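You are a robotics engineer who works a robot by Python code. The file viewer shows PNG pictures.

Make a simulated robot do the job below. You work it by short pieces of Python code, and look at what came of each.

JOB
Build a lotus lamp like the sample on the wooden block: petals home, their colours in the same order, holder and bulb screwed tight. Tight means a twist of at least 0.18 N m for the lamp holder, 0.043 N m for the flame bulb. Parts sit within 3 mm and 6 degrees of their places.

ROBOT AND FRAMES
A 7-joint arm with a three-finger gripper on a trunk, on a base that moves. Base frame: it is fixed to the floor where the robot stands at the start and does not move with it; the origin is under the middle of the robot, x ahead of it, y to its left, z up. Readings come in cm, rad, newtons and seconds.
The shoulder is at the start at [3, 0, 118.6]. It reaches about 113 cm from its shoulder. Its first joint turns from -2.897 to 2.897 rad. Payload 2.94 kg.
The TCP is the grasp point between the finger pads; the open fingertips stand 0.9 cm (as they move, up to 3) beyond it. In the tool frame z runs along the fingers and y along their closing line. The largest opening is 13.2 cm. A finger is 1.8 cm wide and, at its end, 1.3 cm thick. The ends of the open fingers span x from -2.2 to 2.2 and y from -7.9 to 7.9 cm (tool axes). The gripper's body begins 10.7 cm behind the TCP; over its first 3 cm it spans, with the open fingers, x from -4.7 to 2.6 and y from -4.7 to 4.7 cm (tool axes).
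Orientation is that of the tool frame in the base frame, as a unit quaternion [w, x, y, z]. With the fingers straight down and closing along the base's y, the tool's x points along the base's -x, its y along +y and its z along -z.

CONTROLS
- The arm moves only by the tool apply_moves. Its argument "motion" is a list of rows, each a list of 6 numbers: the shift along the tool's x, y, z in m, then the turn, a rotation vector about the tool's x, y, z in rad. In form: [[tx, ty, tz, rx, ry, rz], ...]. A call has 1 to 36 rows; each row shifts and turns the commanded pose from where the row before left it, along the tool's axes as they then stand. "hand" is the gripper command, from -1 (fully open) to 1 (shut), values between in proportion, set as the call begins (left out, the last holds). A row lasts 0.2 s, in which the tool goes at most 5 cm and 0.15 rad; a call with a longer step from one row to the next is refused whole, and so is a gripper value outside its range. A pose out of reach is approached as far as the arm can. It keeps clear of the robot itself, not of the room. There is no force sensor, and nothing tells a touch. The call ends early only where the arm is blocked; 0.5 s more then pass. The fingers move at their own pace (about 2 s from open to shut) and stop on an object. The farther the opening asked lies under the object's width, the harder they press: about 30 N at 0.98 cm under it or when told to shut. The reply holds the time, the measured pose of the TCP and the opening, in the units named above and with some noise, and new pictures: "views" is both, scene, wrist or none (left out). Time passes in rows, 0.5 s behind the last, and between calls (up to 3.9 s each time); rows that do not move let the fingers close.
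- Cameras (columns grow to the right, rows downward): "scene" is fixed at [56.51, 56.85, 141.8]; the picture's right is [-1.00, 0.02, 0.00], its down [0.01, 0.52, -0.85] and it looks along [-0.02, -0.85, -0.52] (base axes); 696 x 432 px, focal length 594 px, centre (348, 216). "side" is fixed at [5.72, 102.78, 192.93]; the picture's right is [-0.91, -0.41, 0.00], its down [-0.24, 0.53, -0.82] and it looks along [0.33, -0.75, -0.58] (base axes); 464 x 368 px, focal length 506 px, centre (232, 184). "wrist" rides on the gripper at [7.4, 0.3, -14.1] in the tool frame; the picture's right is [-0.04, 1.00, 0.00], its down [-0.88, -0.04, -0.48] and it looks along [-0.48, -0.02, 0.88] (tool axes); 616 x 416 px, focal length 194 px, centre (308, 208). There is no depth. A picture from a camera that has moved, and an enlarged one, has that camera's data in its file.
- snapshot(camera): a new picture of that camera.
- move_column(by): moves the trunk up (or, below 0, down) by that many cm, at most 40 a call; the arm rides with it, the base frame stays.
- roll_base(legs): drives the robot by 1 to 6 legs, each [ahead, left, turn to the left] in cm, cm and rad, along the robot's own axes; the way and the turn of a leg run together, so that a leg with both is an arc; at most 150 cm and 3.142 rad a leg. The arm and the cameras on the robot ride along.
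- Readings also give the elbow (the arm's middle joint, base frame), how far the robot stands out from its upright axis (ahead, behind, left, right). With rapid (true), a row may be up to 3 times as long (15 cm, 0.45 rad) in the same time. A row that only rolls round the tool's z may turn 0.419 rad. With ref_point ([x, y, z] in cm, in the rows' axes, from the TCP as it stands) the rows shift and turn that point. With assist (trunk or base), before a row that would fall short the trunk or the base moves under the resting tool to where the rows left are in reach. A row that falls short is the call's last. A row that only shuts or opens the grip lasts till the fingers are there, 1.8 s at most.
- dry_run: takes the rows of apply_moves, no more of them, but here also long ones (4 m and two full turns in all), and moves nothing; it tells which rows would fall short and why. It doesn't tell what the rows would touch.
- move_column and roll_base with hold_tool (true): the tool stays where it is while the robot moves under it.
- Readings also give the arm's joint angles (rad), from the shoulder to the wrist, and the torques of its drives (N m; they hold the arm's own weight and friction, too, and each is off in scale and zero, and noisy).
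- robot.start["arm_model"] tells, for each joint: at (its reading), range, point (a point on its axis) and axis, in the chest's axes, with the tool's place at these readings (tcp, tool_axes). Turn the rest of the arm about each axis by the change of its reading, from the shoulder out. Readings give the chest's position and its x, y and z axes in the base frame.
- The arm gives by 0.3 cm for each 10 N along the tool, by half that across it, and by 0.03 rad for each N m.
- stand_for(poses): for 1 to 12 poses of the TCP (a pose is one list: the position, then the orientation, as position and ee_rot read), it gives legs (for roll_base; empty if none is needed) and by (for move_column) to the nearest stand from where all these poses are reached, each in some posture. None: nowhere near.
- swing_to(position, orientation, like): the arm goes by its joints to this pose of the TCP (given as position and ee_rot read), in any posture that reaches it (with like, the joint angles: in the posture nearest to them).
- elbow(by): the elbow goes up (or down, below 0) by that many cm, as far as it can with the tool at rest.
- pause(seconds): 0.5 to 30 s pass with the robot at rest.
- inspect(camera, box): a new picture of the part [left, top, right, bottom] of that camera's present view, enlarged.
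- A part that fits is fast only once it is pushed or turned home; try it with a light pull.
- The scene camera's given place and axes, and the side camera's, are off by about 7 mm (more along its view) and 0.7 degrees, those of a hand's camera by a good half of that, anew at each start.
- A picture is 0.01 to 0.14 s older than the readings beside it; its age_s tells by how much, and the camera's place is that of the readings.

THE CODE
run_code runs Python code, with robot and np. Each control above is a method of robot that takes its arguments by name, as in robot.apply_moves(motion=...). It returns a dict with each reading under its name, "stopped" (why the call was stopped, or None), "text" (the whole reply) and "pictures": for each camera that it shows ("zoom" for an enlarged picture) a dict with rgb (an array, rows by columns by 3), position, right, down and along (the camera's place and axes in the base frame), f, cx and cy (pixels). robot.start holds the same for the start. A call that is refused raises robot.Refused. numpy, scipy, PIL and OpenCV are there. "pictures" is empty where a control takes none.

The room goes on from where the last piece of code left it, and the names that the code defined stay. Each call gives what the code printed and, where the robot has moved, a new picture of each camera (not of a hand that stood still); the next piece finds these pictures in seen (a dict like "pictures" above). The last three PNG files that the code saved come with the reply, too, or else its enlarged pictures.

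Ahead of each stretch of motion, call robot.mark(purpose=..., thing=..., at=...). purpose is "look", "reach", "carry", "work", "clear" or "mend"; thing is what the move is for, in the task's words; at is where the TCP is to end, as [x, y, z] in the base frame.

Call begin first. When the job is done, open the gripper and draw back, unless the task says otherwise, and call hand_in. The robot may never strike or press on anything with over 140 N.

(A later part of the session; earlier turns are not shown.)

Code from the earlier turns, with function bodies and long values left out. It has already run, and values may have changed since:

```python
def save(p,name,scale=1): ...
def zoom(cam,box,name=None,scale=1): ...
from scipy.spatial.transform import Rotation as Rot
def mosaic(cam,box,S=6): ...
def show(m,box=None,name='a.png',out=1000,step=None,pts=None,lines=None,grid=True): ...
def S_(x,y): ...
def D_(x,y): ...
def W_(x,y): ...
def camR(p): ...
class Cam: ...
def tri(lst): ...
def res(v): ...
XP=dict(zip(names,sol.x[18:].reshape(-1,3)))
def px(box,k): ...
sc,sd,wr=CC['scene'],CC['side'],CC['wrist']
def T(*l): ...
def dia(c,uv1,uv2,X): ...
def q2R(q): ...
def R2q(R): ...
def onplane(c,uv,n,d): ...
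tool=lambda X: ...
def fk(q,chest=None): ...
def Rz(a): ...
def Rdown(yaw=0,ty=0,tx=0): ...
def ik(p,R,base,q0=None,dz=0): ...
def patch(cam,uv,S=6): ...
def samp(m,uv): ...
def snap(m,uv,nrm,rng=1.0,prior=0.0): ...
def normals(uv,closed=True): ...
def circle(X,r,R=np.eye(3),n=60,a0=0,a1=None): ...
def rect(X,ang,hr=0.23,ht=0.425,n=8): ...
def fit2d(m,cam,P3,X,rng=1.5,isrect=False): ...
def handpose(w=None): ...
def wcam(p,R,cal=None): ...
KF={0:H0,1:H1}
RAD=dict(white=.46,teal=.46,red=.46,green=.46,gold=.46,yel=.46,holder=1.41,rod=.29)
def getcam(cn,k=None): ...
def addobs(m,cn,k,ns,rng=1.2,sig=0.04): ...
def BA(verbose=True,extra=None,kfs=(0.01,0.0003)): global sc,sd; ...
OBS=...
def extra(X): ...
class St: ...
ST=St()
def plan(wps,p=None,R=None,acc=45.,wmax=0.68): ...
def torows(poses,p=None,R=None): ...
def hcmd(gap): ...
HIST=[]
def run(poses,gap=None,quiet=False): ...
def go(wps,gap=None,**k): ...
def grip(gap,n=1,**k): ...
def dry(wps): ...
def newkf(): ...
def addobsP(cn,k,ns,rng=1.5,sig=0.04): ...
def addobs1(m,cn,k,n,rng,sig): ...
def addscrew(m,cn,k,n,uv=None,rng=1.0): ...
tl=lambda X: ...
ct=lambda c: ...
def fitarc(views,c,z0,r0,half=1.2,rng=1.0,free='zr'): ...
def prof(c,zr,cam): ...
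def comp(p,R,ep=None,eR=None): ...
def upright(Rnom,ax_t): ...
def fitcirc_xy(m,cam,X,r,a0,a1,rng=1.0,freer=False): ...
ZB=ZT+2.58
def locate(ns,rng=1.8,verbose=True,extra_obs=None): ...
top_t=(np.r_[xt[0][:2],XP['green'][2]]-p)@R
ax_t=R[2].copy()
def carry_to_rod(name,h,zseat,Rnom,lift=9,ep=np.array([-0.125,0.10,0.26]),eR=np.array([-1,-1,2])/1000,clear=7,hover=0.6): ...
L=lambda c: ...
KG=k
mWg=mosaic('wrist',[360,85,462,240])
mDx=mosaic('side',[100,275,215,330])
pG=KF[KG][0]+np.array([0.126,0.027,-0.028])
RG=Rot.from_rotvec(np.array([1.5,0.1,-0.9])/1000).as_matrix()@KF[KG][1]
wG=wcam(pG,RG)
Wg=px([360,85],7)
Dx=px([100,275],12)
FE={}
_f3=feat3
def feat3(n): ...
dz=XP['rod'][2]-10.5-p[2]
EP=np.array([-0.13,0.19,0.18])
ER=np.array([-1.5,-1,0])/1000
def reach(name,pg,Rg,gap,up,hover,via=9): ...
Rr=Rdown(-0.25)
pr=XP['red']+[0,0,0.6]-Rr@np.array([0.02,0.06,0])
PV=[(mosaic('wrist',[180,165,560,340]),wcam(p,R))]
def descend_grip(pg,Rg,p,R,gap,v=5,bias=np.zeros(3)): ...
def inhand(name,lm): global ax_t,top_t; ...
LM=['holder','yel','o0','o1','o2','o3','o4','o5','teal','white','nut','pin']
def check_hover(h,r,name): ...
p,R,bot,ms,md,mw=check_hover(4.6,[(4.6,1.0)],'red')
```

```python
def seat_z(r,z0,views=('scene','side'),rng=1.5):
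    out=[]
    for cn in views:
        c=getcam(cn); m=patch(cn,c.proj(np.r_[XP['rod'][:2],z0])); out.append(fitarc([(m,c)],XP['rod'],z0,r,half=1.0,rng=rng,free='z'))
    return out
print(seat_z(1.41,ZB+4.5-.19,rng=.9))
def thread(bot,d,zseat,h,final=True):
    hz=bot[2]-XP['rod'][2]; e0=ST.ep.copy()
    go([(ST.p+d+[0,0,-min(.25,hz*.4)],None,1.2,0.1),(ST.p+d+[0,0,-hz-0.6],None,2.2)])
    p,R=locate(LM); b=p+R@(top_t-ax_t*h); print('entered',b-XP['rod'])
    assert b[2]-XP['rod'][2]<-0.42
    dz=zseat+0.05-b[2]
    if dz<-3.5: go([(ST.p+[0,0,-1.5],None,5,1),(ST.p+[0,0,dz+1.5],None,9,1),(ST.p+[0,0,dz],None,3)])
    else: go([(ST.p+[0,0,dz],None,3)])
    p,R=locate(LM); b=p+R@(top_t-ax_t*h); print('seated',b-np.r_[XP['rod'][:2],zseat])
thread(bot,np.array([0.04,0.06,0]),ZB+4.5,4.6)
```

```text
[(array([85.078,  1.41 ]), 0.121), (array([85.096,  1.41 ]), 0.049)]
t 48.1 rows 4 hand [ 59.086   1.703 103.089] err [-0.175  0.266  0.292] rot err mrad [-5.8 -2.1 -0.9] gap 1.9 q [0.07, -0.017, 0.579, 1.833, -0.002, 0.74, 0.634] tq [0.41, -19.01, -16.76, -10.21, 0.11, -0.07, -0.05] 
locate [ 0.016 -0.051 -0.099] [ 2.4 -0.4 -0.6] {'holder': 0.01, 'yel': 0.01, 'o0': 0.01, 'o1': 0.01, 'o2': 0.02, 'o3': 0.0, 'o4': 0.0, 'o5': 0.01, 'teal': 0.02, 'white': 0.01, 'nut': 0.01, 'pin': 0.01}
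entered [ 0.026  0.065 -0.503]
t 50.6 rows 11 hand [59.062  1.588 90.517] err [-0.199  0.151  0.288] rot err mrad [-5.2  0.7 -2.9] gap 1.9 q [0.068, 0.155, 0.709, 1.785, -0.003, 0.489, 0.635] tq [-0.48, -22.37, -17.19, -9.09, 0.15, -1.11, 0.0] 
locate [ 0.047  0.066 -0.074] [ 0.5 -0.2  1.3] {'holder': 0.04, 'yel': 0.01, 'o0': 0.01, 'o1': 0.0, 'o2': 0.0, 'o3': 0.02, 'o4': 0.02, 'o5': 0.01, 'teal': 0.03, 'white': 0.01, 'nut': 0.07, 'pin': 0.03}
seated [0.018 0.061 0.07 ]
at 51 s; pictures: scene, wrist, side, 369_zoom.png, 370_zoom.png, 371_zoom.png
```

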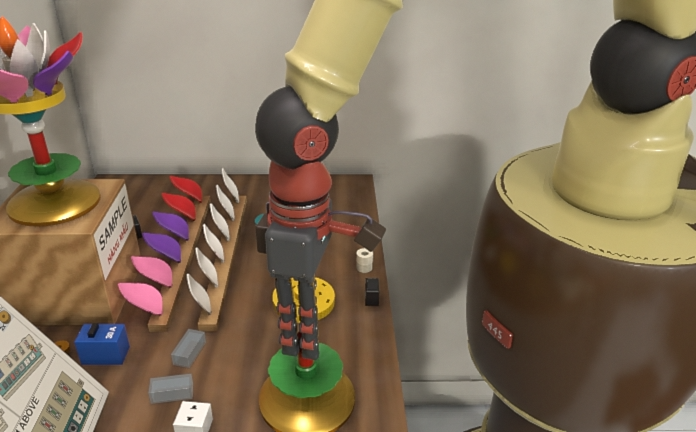

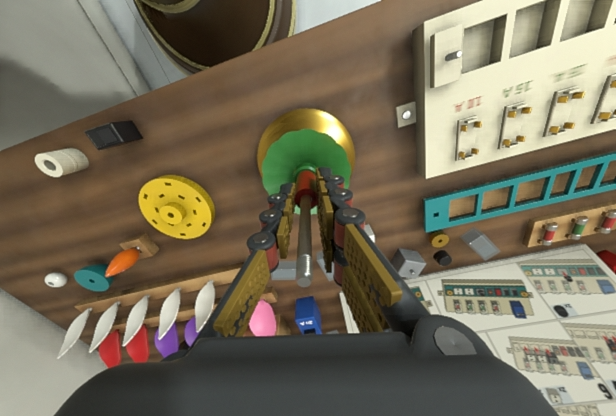

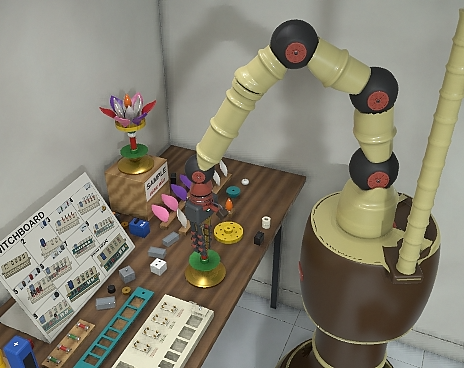

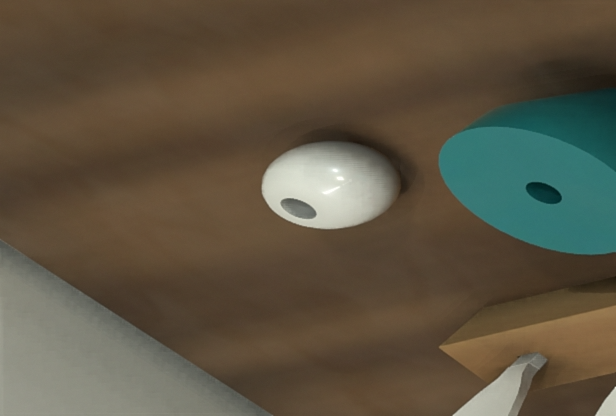

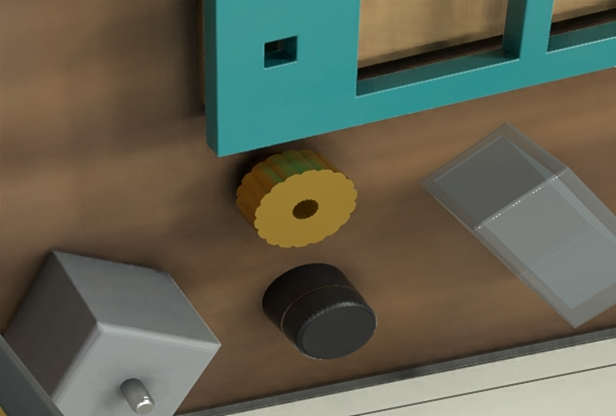

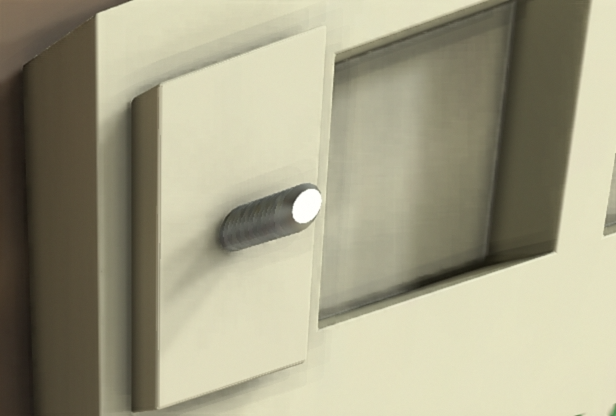

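```python
robot.mark(purpose='clear',thing='red tube',at=[59,1.7,104])
r=grip(3.2,1)
EP=np.array([-0.07,0.15,0.22]); ER=np.array([-2,0,-1])/1000
pw=np.r_[XP['white'][:2],81.15]-Rr@np.array([0.08,0.02,0])
reach('white bead',pw,Rr,4.6,105.5,2.8,10)
p,R=locate(['holder','yel','o0','o1','o2','o3','o4','white','teal']); print(p-pw)
PV.append((mosaic('wrist',[250,165,600,340]),wcam(p,R)))
ms=mosaic('scene',[250,290,366,432]); show(ms,None,'a.png',900)
show(PV[-1][0],None,'b.png',1400)
```

```text
t 51.5 rows 1 hand [59.111  1.757 90.57 ] err [-0.151  0.32   0.34 ] rot err mrad [-6.8  0.9 -2.7] gap 3.22 q [0.066, 0.154, 0.709, 1.785, -0.003, 0.49, 0.639] tq [0.77, -22.23, -16.66, -7.31, 0.05, -0.05, -0.1] 
near rod z 104.95608079832132
t 56.6 rows 20 hand [ 66.054 -48.59   83.989] err [-0.181  0.299  0.259] rot err mrad [-1.7  0.1 -1.4] gap 4.59 q [1.031, 0.524, 0.623, 1.408, 0.005, 0.583, -0.337] tq [0.2, -29.66, -19.03, -8.39, 0.04, 0.2, -0.08] 
off [-0.111  0.149  2.839]
locate [-0.005 -0.076 -0.028] [-0.2  0.  -0.3] {'white': 0.0, 'teal': 0.0}
[-0.116  0.073  2.811]
at 57 s; pictures: scene, wrist, side, a.png, b.png
```

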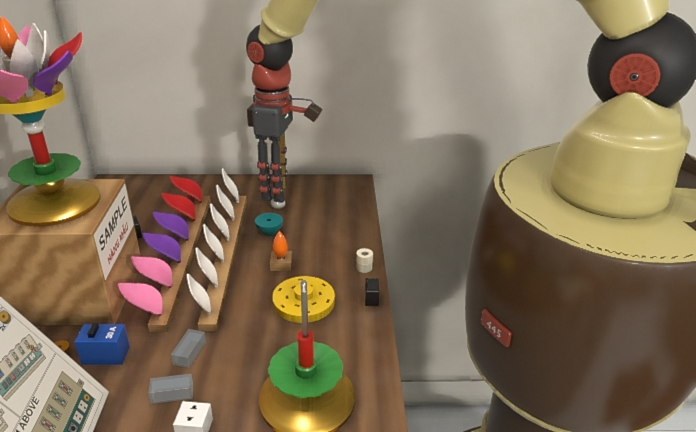

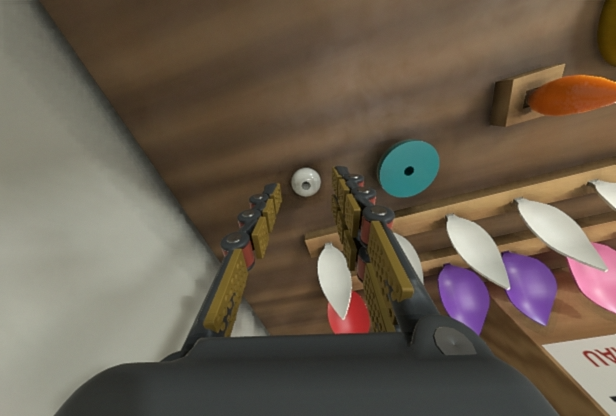

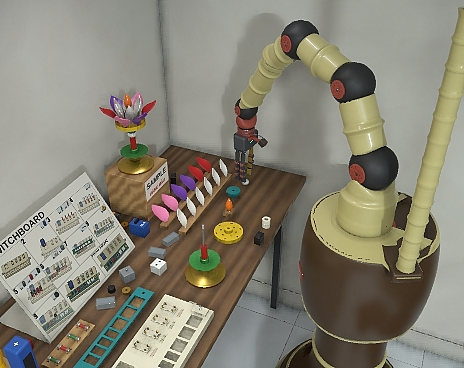

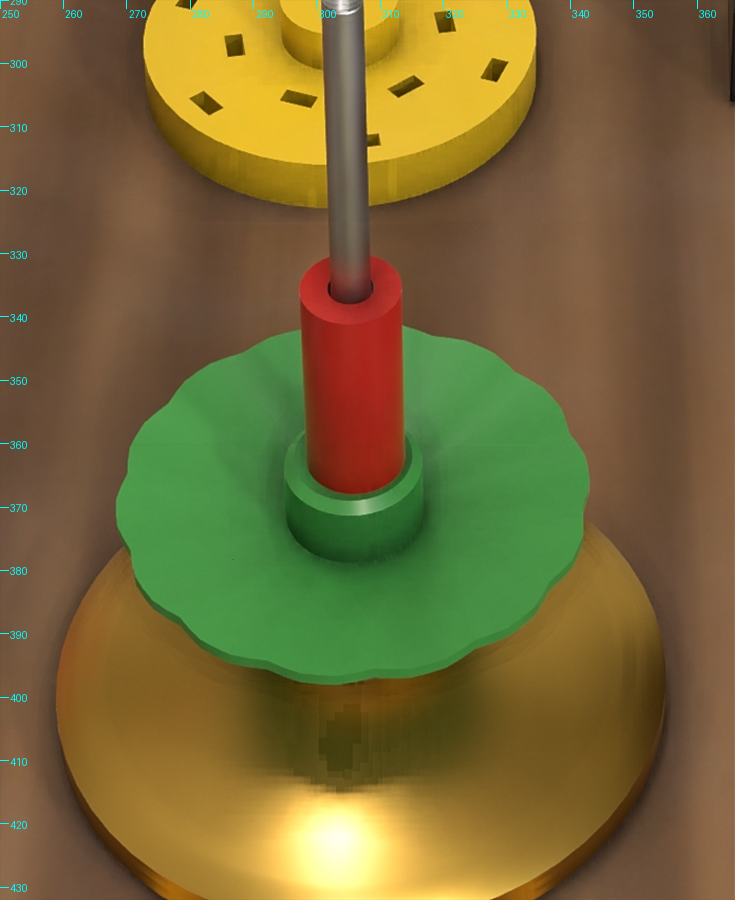

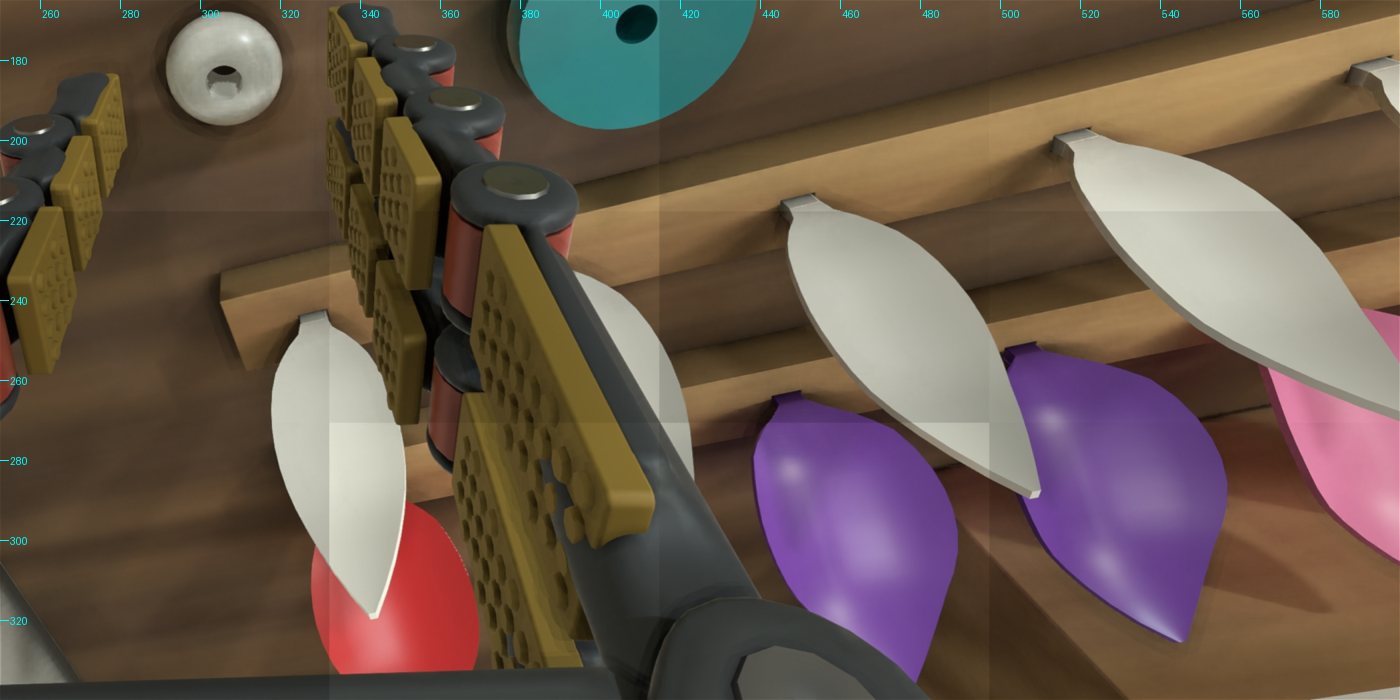

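```python
descend_grip(pw,Rr,p,R,2.3,v=4,bias=np.array([0,0.03,0]))
mw=inhand('white',['teal']); show(mw,None,'d.png',900)
assert 2.6<ST.r['finger_gap']<3.1
LM=['holder','yel','o0','o1','o2','o3','o4','o5','teal','nut','pin']
carry_to_rod('white bead',1.8,ZB+9.1,Rr,lift=11,ep=np.array([-0.17,0.19,0.14]),eR=np.array([-2,-1.5,-1])/1000)
p,R,bot,ms,md,mw=check_hover(1.8,[(0.9,1.5),(1.8,.46)],'white')
```

```text
t 57.6 rows 4 hand [ 66.33  -48.684  81.061] err [-0.021  0.248  0.141] rot err mrad [-1.1  2.6 -2. ] gap 4.59 q [1.028, 0.579, 0.632, 1.375, 0.007, 0.553, -0.333] tq [-0.03, -31.81, -19.32, -8.63, 0.03, -0.02, -0.01] 
t 58.6 rows 1 hand [ 66.367 -48.734  81.095] err [0.016 0.197 0.175] rot err mrad [-1.1  3.5 -2. ] gap 2.98 q [1.028, 0.579, 0.63, 1.374, 0.005, 0.555, -0.333] tq [0.26, -31.13, -18.68, -8.16, 0.0, 0.13, -0.1] 
locate [0.091 0.002 0.037] [ 0.2 -0.  -0.4] {'teal': 0.0}
part (array([ 66.103, -48.649,   0.459]), np.float64(0.026641278751796733)) moved [0.011 0.051] in tool [ 0.36  -0.008  1.199] [ 0.003  0.    -1.   ]
t 63.5 rows 19 hand [ 59.308   1.663 102.219] err [-0.14   0.278  0.412] rot err mrad [-1.6 -2.3 -1.5] gap 2.98 q [0.073, -0.002, 0.59, 1.822, 0.005, 0.73, 0.621] tq [0.22, -19.78, -16.54, -9.66, -0.04, 0.05, 0.03] 
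off [0.03  0.088 0.272]
locate [ 0.103  0.014 -0.07 ] [ 0.9 -0.4  1.1] {'holder': 0.0, 'yel': 0.01, 'o0': 0.01, 'o1': 0.01, 'o2': 0.01, 'o3': 0.0, 'o4': 0.01, 'o5': 0.01, 'teal': 0.01, 'nut': 0.01, 'pin': 0.01}
top [ 59.058   1.761 100.951] (array([59.057,  1.761,  0.458]), np.float64(0.021349742923254457)) axis [-0.001 -0.001  1.   ] bot-rod [0.136 0.106 0.801]
at 64 s; pictures: scene, wrist, side, a.png, b.png, c.png
```

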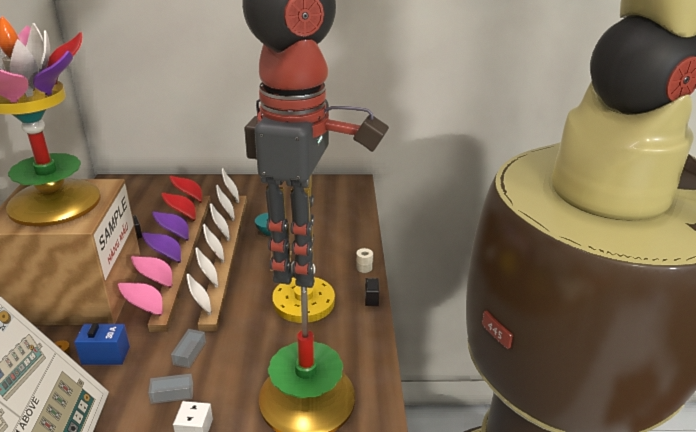

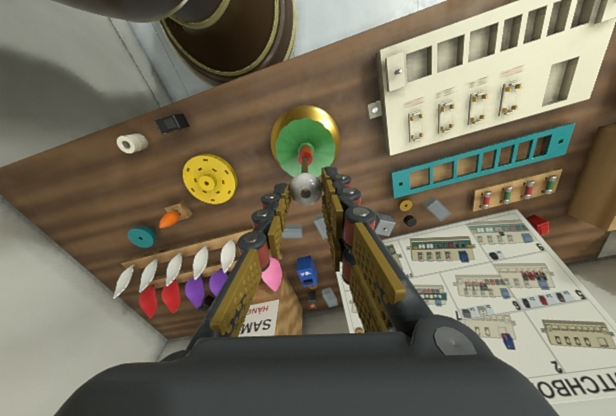

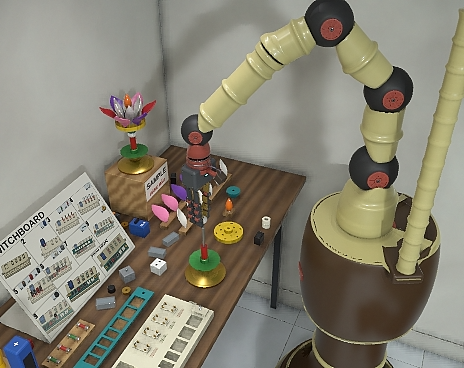

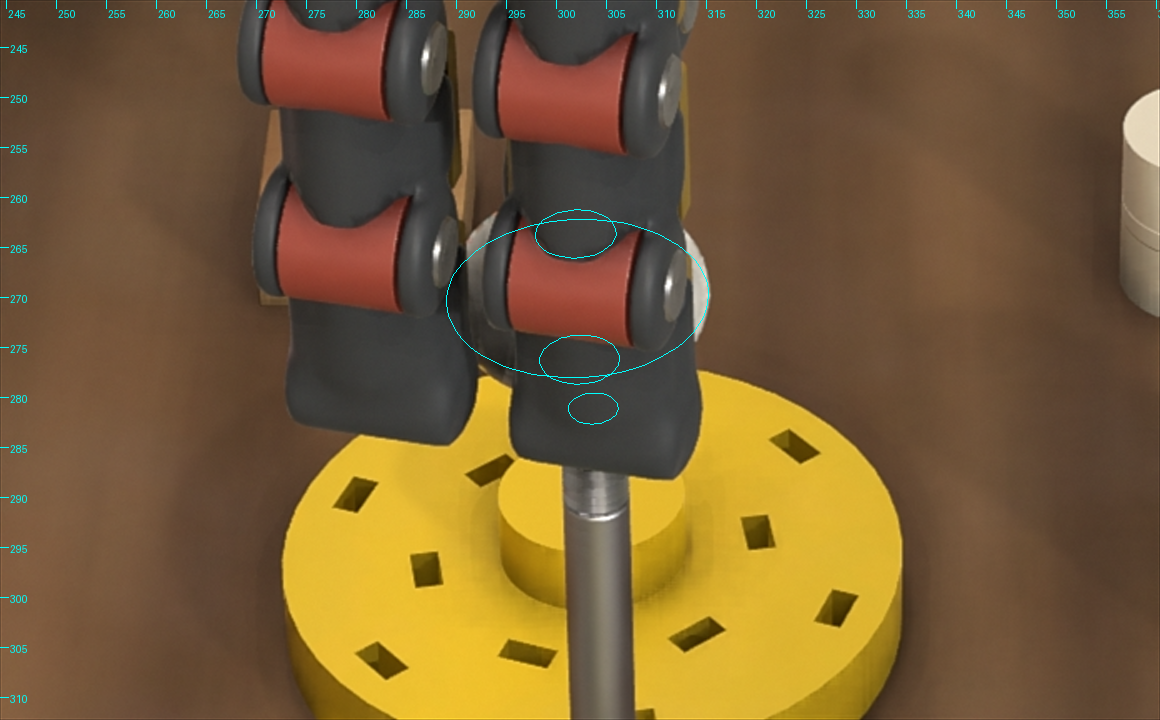

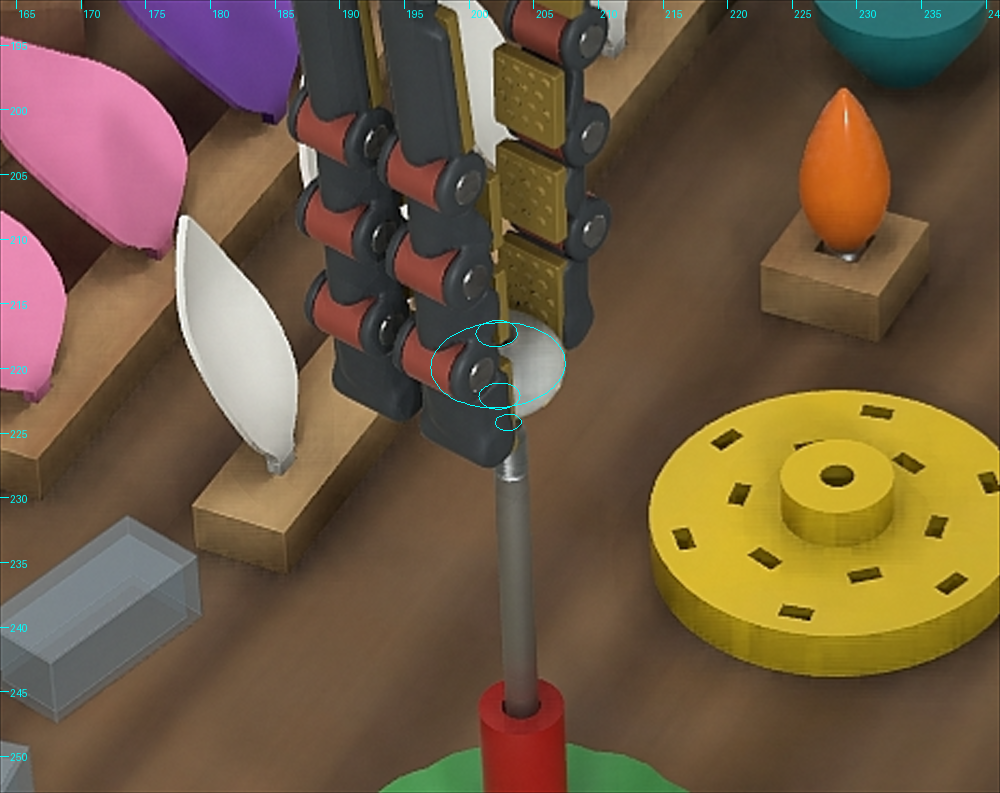

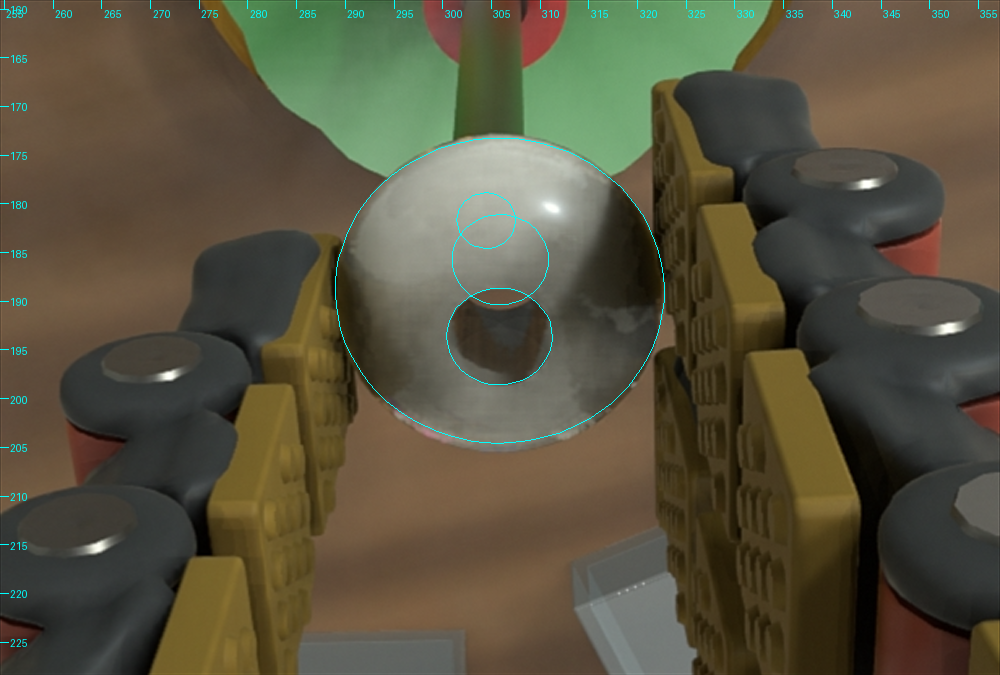

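```python
print(seat_z(1.0,ZB+9.1,rng=1.0))
thread(bot,np.array([-0.12,-0.05,0]),ZB+9.1,1.8)
mw=patch('wrist',[305,190]); show(mw,None,'a.png',700)
```

```text
[(array([89.825,  1.   ]), 0.036), (array([89.815,  1.   ]), 0.041)]
t 64.6 rows 4 hand [ 59.133   1.728 101.117] err [-0.196  0.393  0.711] rot err mrad [-2.2 -4.7 -1.1] gap 2.98 q [0.072, 0.01, 0.602, 1.819, 0.003, 0.707, 0.627] tq [-0.42, -14.74, -13.66, -7.7, 0.08, -0.23, 0.0] 
locate [ 0.206 -0.03   0.003] [ 0.5  0.1 -0. ] {'holder': 0.02, 'yel': 0.0, 'o0': 0.01, 'o1': 0.0, 'o2': 0.01, 'o3': 0.0, 'o4': 0.01, 'o5': 0.01, 'teal': 0.02, 'nut': 0.01, 'pin': 0.01}
entered [ 0.07   0.123 -0.228]
Traceback (most recent call last):
  File "code39", line 2, in <module>
    thread(bot,np.array([-0.12,-0.05,0]),ZB+9.1,1.8)
    ~~~~~~^^^^^^^^^^^^^^^^^^^^^^^^^^^^^^^^^^^^^^^^^^
  File "code36", line 11, in thread
    assert b[2]-XP['rod'][2]<-0.42
           ^^^^^^^^^^^^^^^^^^^^^^^
AssertionError
at 65 s; pictures: scene, wrist, side, 428_zoom.png, 429_zoom.png, 430_zoom.png
```

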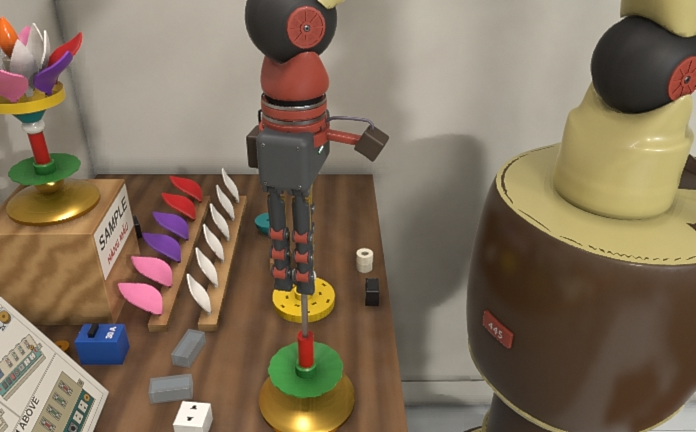

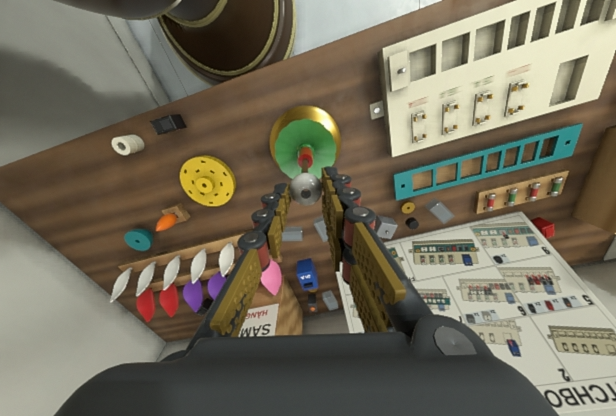

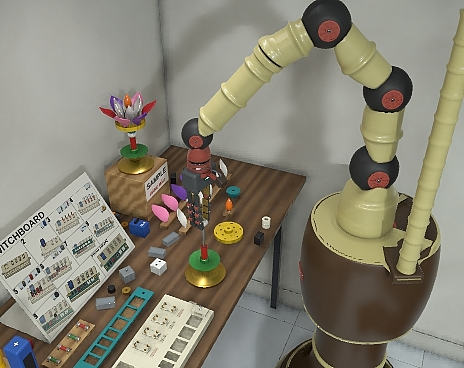

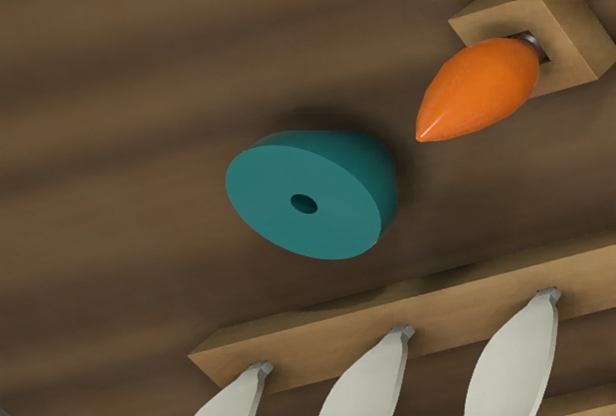

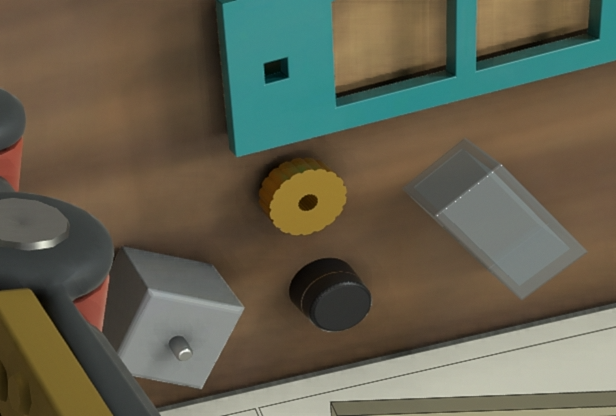

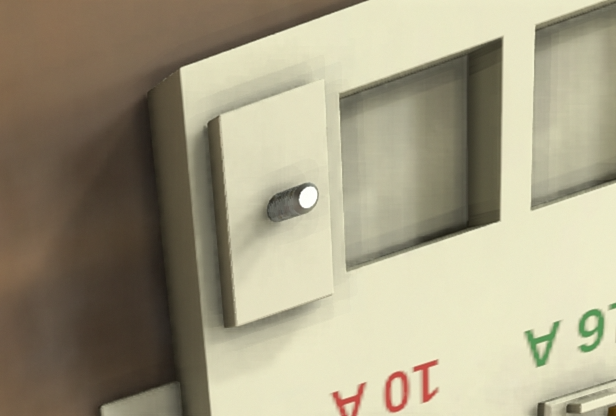

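```python
p,R,bot,ms,md,mw=check_hover(1.8,[(0.9,1.5),(1.8,.46)],'white')
show(mw,[285,168,328,210],'c.png',900,lines=[wcam(p,R).proj(circle(p+R@(top_t-ax_t*z),rr,n=61,a1=2*np.pi)) for z,rr in [(0,.46),(.9,1.5),(1.8,.46)]])
```

```text
locate [ 0.207 -0.031  0.003] [ 0.5  0.1 -0. ] {'holder': 0.02, 'yel': 0.0, 'o0': 0.01, 'o1': 0.0, 'o2': 0.01, 'o3': 0.01, 'o4': 0.01, 'o5': 0.01, 'teal': 0.02, 'nut': 0.01, 'pin': 0.01}
top [58.989  1.781 99.922] (array([59.002,  1.78 ,  0.457]), np.float64(0.026523271021862194)) axis [-0.003 -0.     1.   ] bot-rod [ 0.07   0.123 -0.228]
at 65 s; pictures: a.png, b.png, c.png
```

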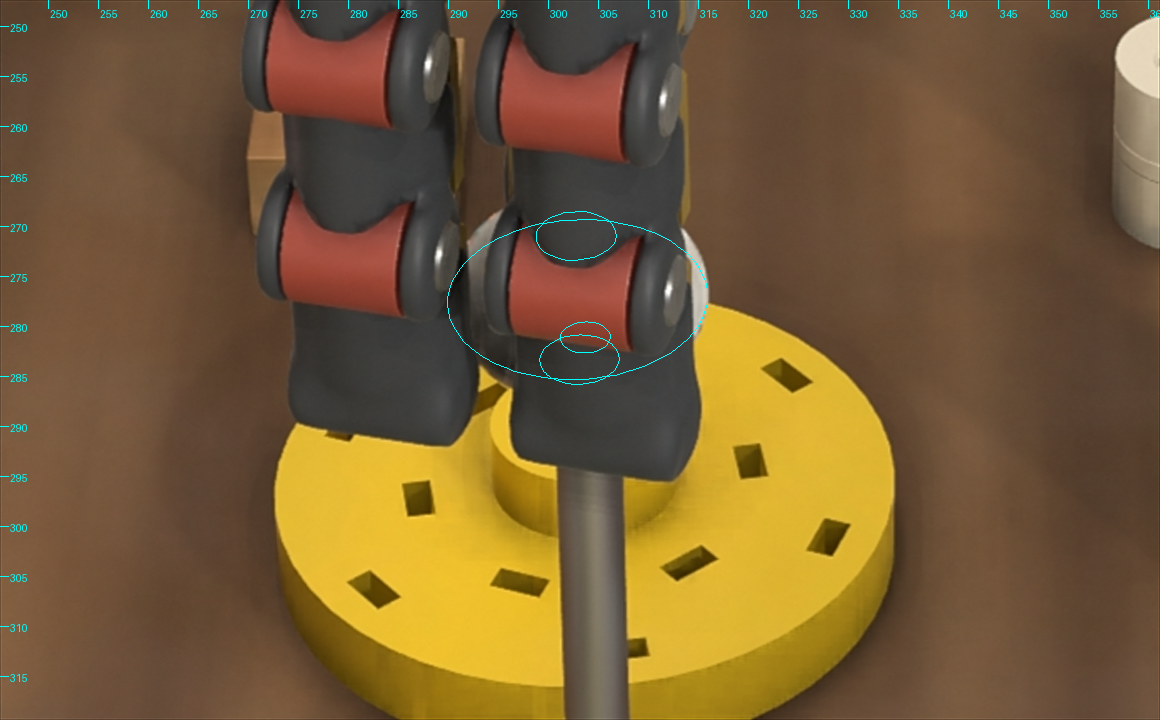

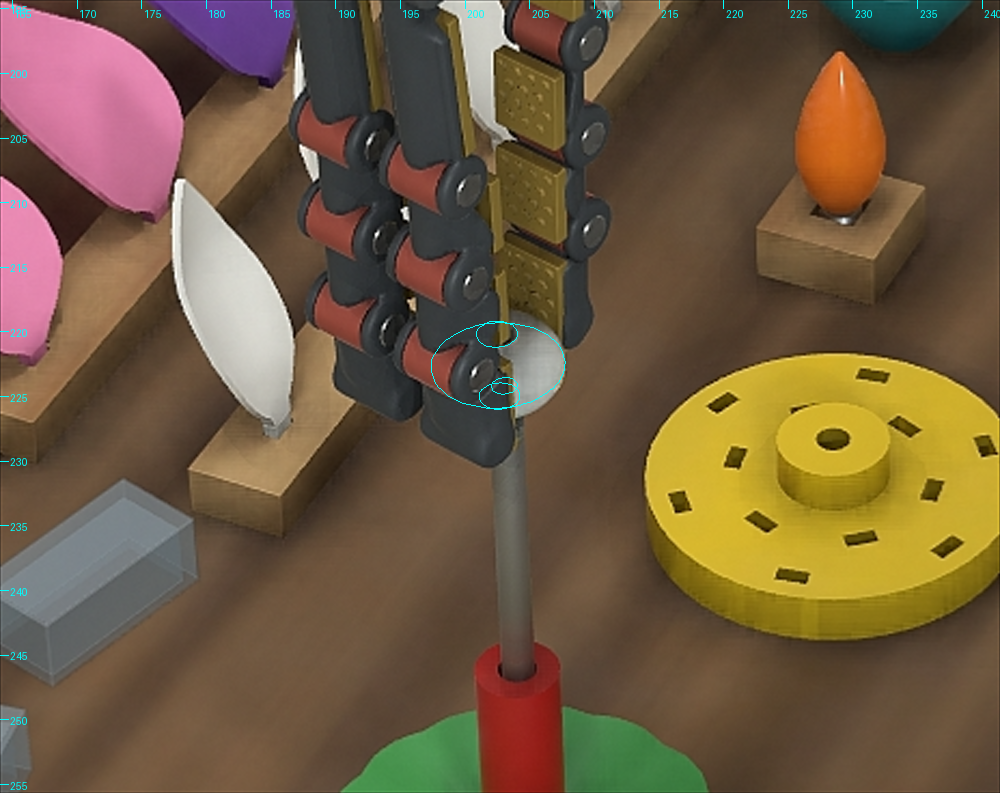

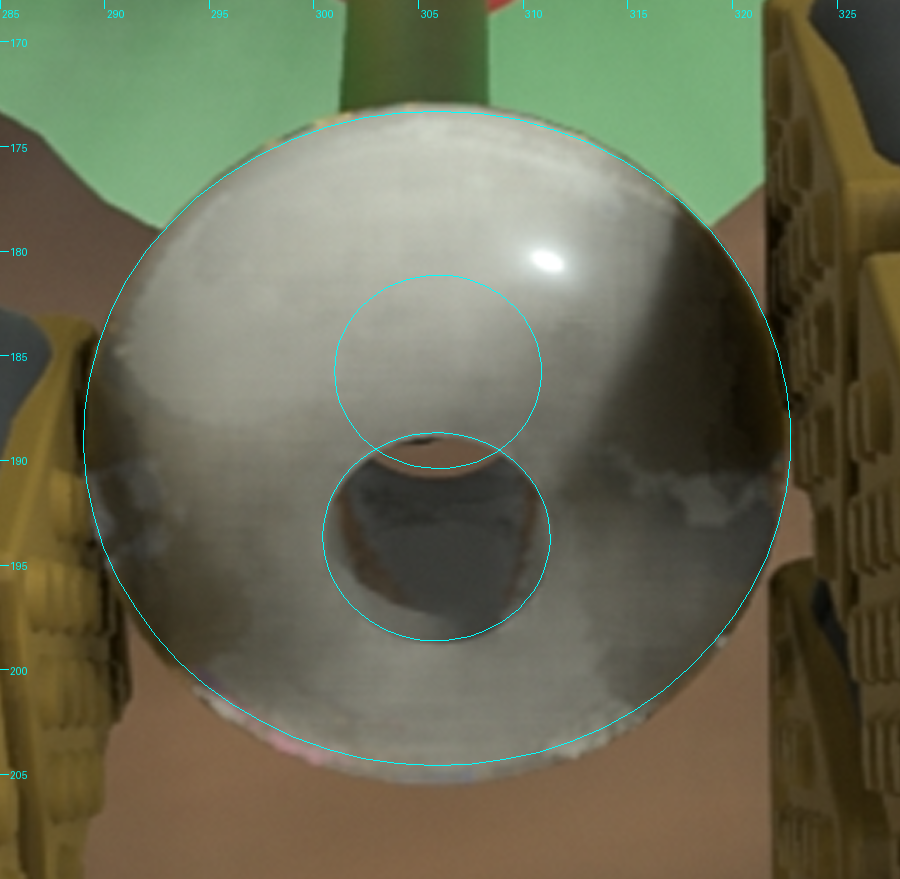

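```python
d=np.array([-0.08,-0.12,0])
r=run([(ST.p+d*.5+[0,0,.25],ST.R),(ST.p+d+[0,0,.3],ST.R),(ST.p+d+[0,0,.1],ST.R),(ST.p+d+[0,0,-.2],ST.R)])
p,R=locate(LM); b=p+R@(top_t-ax_t*1.8); print('entered',b-XP['rod'])
assert b[2]-XP['rod'][2]<-0.5
def slide(b,zseat,h,d=np.zeros(3)):
    dz=zseat+0.05-b[2]
    if dz<-3.5: go([(ST.p+d+[0,0,-1.5],None,5,1),(ST.p+d+[0,0,dz+1.5],None,9,1),(ST.p+d+[0,0,dz],None,3)])
    else: go([(ST.p+d+[0,0,dz],None,3)])
    p,R=locate(LM); b=p+R@(top_t-ax_t*h); print('seated',b-np.r_[XP['rod'][:2],zseat])
slide(b,ZB+9.1,1.8)
mw=patch('wrist',[305,190]); show(mw,None,'a.png',700)
```

```text
t 65.8 rows 4 hand [ 59.138   1.543 100.537] err [-0.111  0.328  0.331] rot err mrad [-2.7 -3.1 -2.1] gap 2.93 q [0.073, 0.01, 0.609, 1.827, 0.003, 0.689, 0.625] tq [-0.45, -18.35, -16.89, -9.19, 0.13, 0.35, -0.09] 
locate [ 0.073  0.035 -0.057] [ 1.1 -1.1  1. ] {'holder': 0.01, 'yel': 0.0, 'o0': 0.02, 'o1': 0.01, 'o2': 0.01, 'o3': 0.01, 'o4': 0.01, 'o5': 0.0, 'teal': 0.0, 'nut': 0.02, 'pin': 0.02}
entered [-0.06   0.004 -0.869]
t 67.7 rows 8 hand [59.05   1.619 92.81 ] err [-0.199  0.404  0.204] rot err mrad [-3.7 -0.4 -2.1] gap 2.86 q [0.073, 0.113, 0.691, 1.801, 0.005, 0.532, 0.623] tq [0.96, -21.44, -16.74, -7.75, 0.07, -0.05, -0.04] 
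locate [ 0.041 -0.017 -0.089] [ 1.8 -1.6  1.5] {'holder': 0.02, 'yel': 0.01, 'o0': 0.01, 'o1': 0.01, 'o2': 0.02, 'o3': 0.03, 'o4': 0.01, 'o5': 0.01, 'teal': 0.01, 'nut': 0.03, 'pin': 0.02}
seated [-0.186  0.027 -0.107]
at 68 s; pictures: scene, wrist, side, a.png
```

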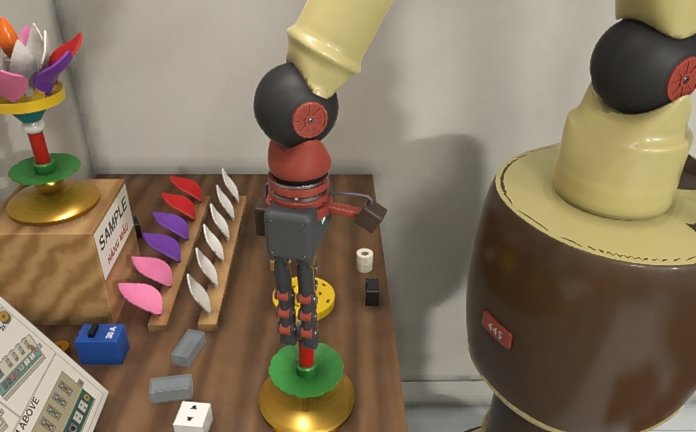

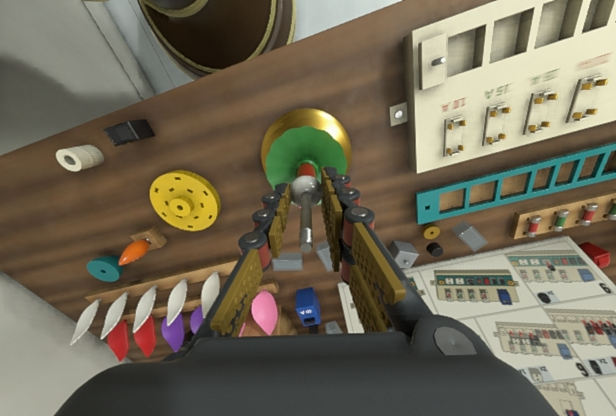

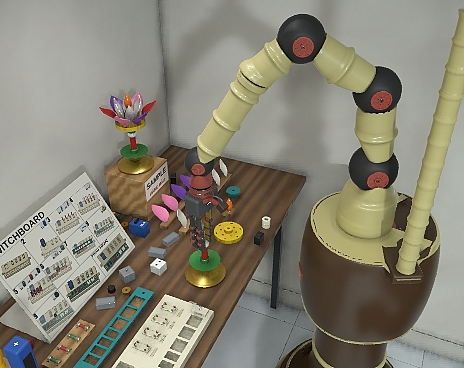

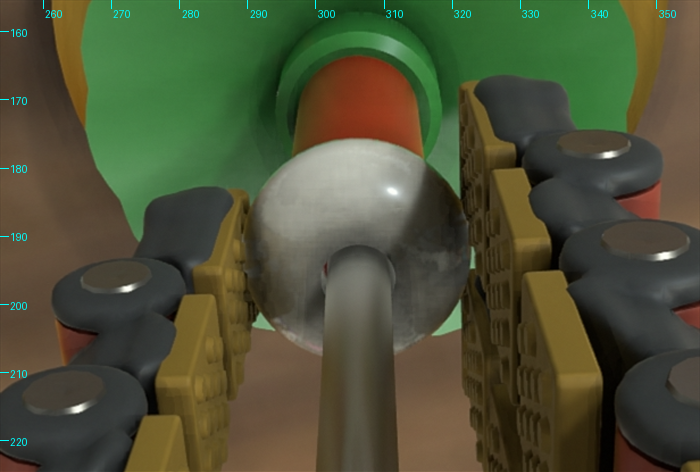

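```python
_loc=locate
def locate(ns,**k):
    p,R=_loc(ns,**k); HIST[-1]['tp']=p; HIST[-1]['tR']=R; return p,R
robot.mark(purpose='clear',thing='white bead',at=[59,1.7,104])
r=grip(4.2,1)
EP=np.array([-0.05,0.2,0.22]); ER=np.array([-2,0,-1])/1000
pt=XP['teal']+[0,0,1.3]-Rr@np.array([0.0,0.02,0])
reach('teal cup',pt,Rr,6.9,105,2.6,10)
p,R=locate(['holder','yel','o0','o1','o2','o3','o4','o5','teal']); print(p-pt)
PV.append((mosaic('wrist',[180,165,560,340]),wcam(p,R)))
def rodcheck():
    m=patch('scene',sc.proj(XP['rod'])); uv,q,e=fit2d(m,sc,feat3('rod')[0],XP['rod'],1.5); print('rod px shift',uv-[o for o in OBS if o[0]=='scene' and o[2]=='rod'][0][3],q)
rodcheck()
ms=mosaic('scene',[250,270,366,432]); show(ms,None,'a.png',900)
show(PV[-1][0],None,'b.png',1400)
for h in HIST: print(h['time'],'cmd',h['p'],'read-cmd',np.array(h['position'])-h['p'],'cam-cmd',h['hp']-h['p'],'chest',h['chest position'],np.round(1000*Rot.from_matrix(q2R(h['ee_rot'])@h['R'].T).as_rotvec(),1))
```

```text
t 68.4 rows 1 hand [59.09   1.608 92.787] err [-0.159  0.393  0.181] rot err mrad [-4.5  0.4 -2.1] gap 4.23 q [0.072, 0.115, 0.689, 1.799, 0.003, 0.534, 0.625] tq [0.58, -20.89, -16.87, -8.25, 0.05, 0.06, -0.01] 
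near rod z 103.83232047443352
near rod z 103.78632612637165
t 73.2 rows 18 hand [ 67.013 -39.102  84.764] err [-0.127  0.418  0.144] rot err mrad [ 0.2  0.1 -1.3] gap 6.96 q [0.881, 0.436, 0.661, 1.504, 0.007, 0.534, -0.188] tq [0.6, -27.87, -18.64, -8.0, 0.04, 0.17, -0.09] 
off [-0.077  0.218  2.524]
locate [ 0.065 -0.132  0.106] [-3.1  0.9  1.7] {'o0': 0.88, 'o4': 0.02, 'o5': 1.42, 'teal': 0.04}
[-0.012  0.086  2.63 ]
rod px shift [0.001 0.026] 0.020734912723594234
7.5 cmd [ 56.39  -31.357  86.88 ] read-cmd [-0.07   0.267  0.37 ] cam-cmd [-0.09   0.305  0.185] chest [13.55, -17.06, 118.49] [-0.6 -2.2 -4. ]
8.9 cmd [ 56.438 -31.656  81.365] read-cmd [0.072 0.126 0.385] cam-cmd [-0.034  0.117  0.238] chest [13.6, -17.14, 118.6] [ 1.7 -3.   1.2]
9.7 cmd [ 56.408 -31.536  81.245] read-cmd [0.132 0.196 0.425] cam-cmd [-0.052  0.243  0.176] chest [13.56, -17.14, 118.61] [ 1.7 -1.1  1.2]
13.8 cmd [ 59.623   1.364 102.099] read-cmd [-0.173  0.166  0.341] cam-cmd [-0.135  0.116  0.223] chest [13.56, -16.9, 118.59] [-0.3 -3.   1.5]
15.1 cmd [ 59.698   1.514 100.699] read-cmd [-0.258  0.036  0.421] cam-cmd [-0.115  0.082  0.295] chest [13.57, -16.9, 118.59] [-0.3 -3.   1.5]
18.1 cmd [59.698  1.574 83.947] read-cmd [-0.198  0.146  0.563] cam-cmd [-0.145  0.257  0.463] chest [13.68, -16.82, 118.47] [-0.3 -3.   1.5]
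18.6 cmd [59.698  1.514 83.647] read-cmd [-0.188  0.286  0.553] cam-cmd [-0.187  0.229  0.523] chest [13.68, -16.8, 118.47] [-0.3 -3.   1.5]
19.5 cmd [59.698  1.514 83.647] read-cmd [-0.338  0.296  0.513] cam-cmd [-0.339  0.178  0.405] chest [13.64, -16.79, 118.47] [-0.3 -3.   1.5]
24.5 cmd [ 55.013 -41.936  83.935] read-cmd [-0.223  0.316  0.475] cam-cmd [-0.224  0.161  0.215] chest [13.43, -17.17, 118.55] [-1.  -1.6  0.2]
25.6 cmd [ 55.063 -41.99   81.69 ] read-cmd [-0.233  0.21   0.37 ] cam-cmd [-0.189  0.164  0.263] chest [13.45, -17.19, 118.55] [-2.8  2.4 -3.1]
26.7 cmd [ 55.063 -41.99   81.69 ] read-cmd [-0.203  0.24   0.33 ] cam-cmd [-0.154  0.19   0.214] chest [13.44, -17.18, 118.55] [-2.8  2.4 -3.1]
31.2 cmd [ 59.118   1.511 102.33 ] read-cmd [-0.188  0.349  0.2  ] cam-cmd [-0.268  0.263  0.14 ] chest [13.37, -16.76, 118.55] [-0.3 -2.7 -0. ]
32.2 cmd [ 59.138   1.391 101.23 ] read-cmd [-0.198  0.139  0.25 ] cam-cmd [-0.268  0.247  0.216] chest [13.35, -16.75, 118.56] [-0.3 -0.7 -2. ]
34.8 cmd [59.138  1.411 87.577] read-cmd [-0.148  0.309  0.293] cam-cmd [-0.095  0.278  0.14 ] chest [13.41, -16.71, 118.53] [-2.3 -2.7 -2. ]
35.6 cmd [59.138  1.411 87.577] read-cmd [-0.238  0.239  0.443] cam-cmd [-0.121  0.181  0.223] chest [13.4, -16.72, 118.54] [-2.3 -0.7 -2. ]
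40.2 cmd [ 68.206 -33.235  86.567] read-cmd [-0.046  0.185  0.473] cam-cmd [-0.043  0.155  0.408] chest [13.59, -17.12, 118.46] [-1.   3.  -2.7]
41.4 cmd [ 68.175 -33.183  83.102] read-cmd [-0.005  0.133  0.288] cam-cmd [0.02  0.117 0.18 ] chest [13.62, -17.13, 118.45] [-0.  -2.3 -2.1]
42.6 cmd [ 68.175 -33.183  83.102] read-cmd [-0.025  0.313  0.408] cam-cmd [-0.037  0.152  0.316] chest [13.61, -17.12, 118.45] [ 0.2 -0.3 -2.1]
46.9 cmd [ 59.221   1.377 103.953] read-cmd [-0.211  0.163  0.247] cam-cmd [-0.202  0.091  0.069] chest [13.45, -16.73, 118.62] [-2.8 -4.5 -0.7]
48.1 cmd [ 59.261   1.437 102.796] read-cmd [-0.211  0.303  0.364] cam-cmd [-0.175  0.266  0.292] chest [13.47, -16.71, 118.62] [-2.8 -4.5 -0.7]
50.6 cmd [59.261  1.437 90.23 ] read-cmd [-0.271  0.363  0.34 ] cam-cmd [-0.199  0.151  0.288] chest [13.44, -16.77, 118.63] [-4.3 -0.3 -0.7]
51.5 cmd [59.261  1.437 90.23 ] read-cmd [-0.091  0.363  0.4  ] cam-cmd [-0.151  0.32   0.34 ] chest [13.43, -16.77, 118.5] [-6.5 -2.  -0.7]
56.6 cmd [ 66.235 -48.889  83.73 ] read-cmd [-0.305  0.359  0.3  ] cam-cmd [-0.181  0.299  0.259] chest [13.6, -17.21, 118.53] [-2.  -0.   0.3]
57.6 cmd [ 66.351 -48.931  80.919] read-cmd [0.099 0.351 0.391] cam-cmd [-0.021  0.248  0.141] chest [13.62, -17.24, 118.52] [ 0.4  1.8 -0.3]
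58.6 cmd [ 66.351 -48.931  80.919] read-cmd [0.139 0.301 0.411] cam-cmd [0.016 0.197 0.175] chest [13.62, -17.23, 118.52] [ 0.4  1.8 -0.3]
63.5 cmd [ 59.449   1.385 101.807] read-cmd [-0.109  0.325  0.533] cam-cmd [-0.14   0.278  0.412] chest [13.47, -16.83, 118.53] [-0.7 -3.1  0.3]
64.6 cmd [ 59.329   1.335 100.406] read-cmd [-0.139  0.415  0.894] cam-cmd [-0.196  0.393  0.711] chest [13.31, -16.9, 118.63] [-2.9 -4.9  0.3]
65.8 cmd [ 59.249   1.215 100.206] read-cmd [-0.109  0.465  0.444] cam-cmd [-0.111  0.328  0.331] chest [13.35, -16.63, 118.44] [-2.9 -4.9  0.3]
67.7 cmd [59.249  1.215 92.606] read-cmd [-0.149  0.355  0.174] cam-cmd [-0.199  0.404  0.204] chest [13.36, -16.59, 118.44] [-2.7 -2.9  0.3]
68.4 cmd [59.249  1.215 92.606] read-cmd [-0.119  0.345  0.154] cam-cmd [-0.159  0.393  0.181] chest [13.36, -16.62, 118.44] [-2.7 -2.9  0.3]
73.2 cmd [ 67.14  -39.52   84.621] read-cmd [-0.05   0.36   0.279] cam-cmd [-0.127  0.418  0.144] chest [13.53, -17.12, 118.48] [-2.  -0.   0.3]
at 73 s; pictures: scene, wrist, side, a.png, b.png
```

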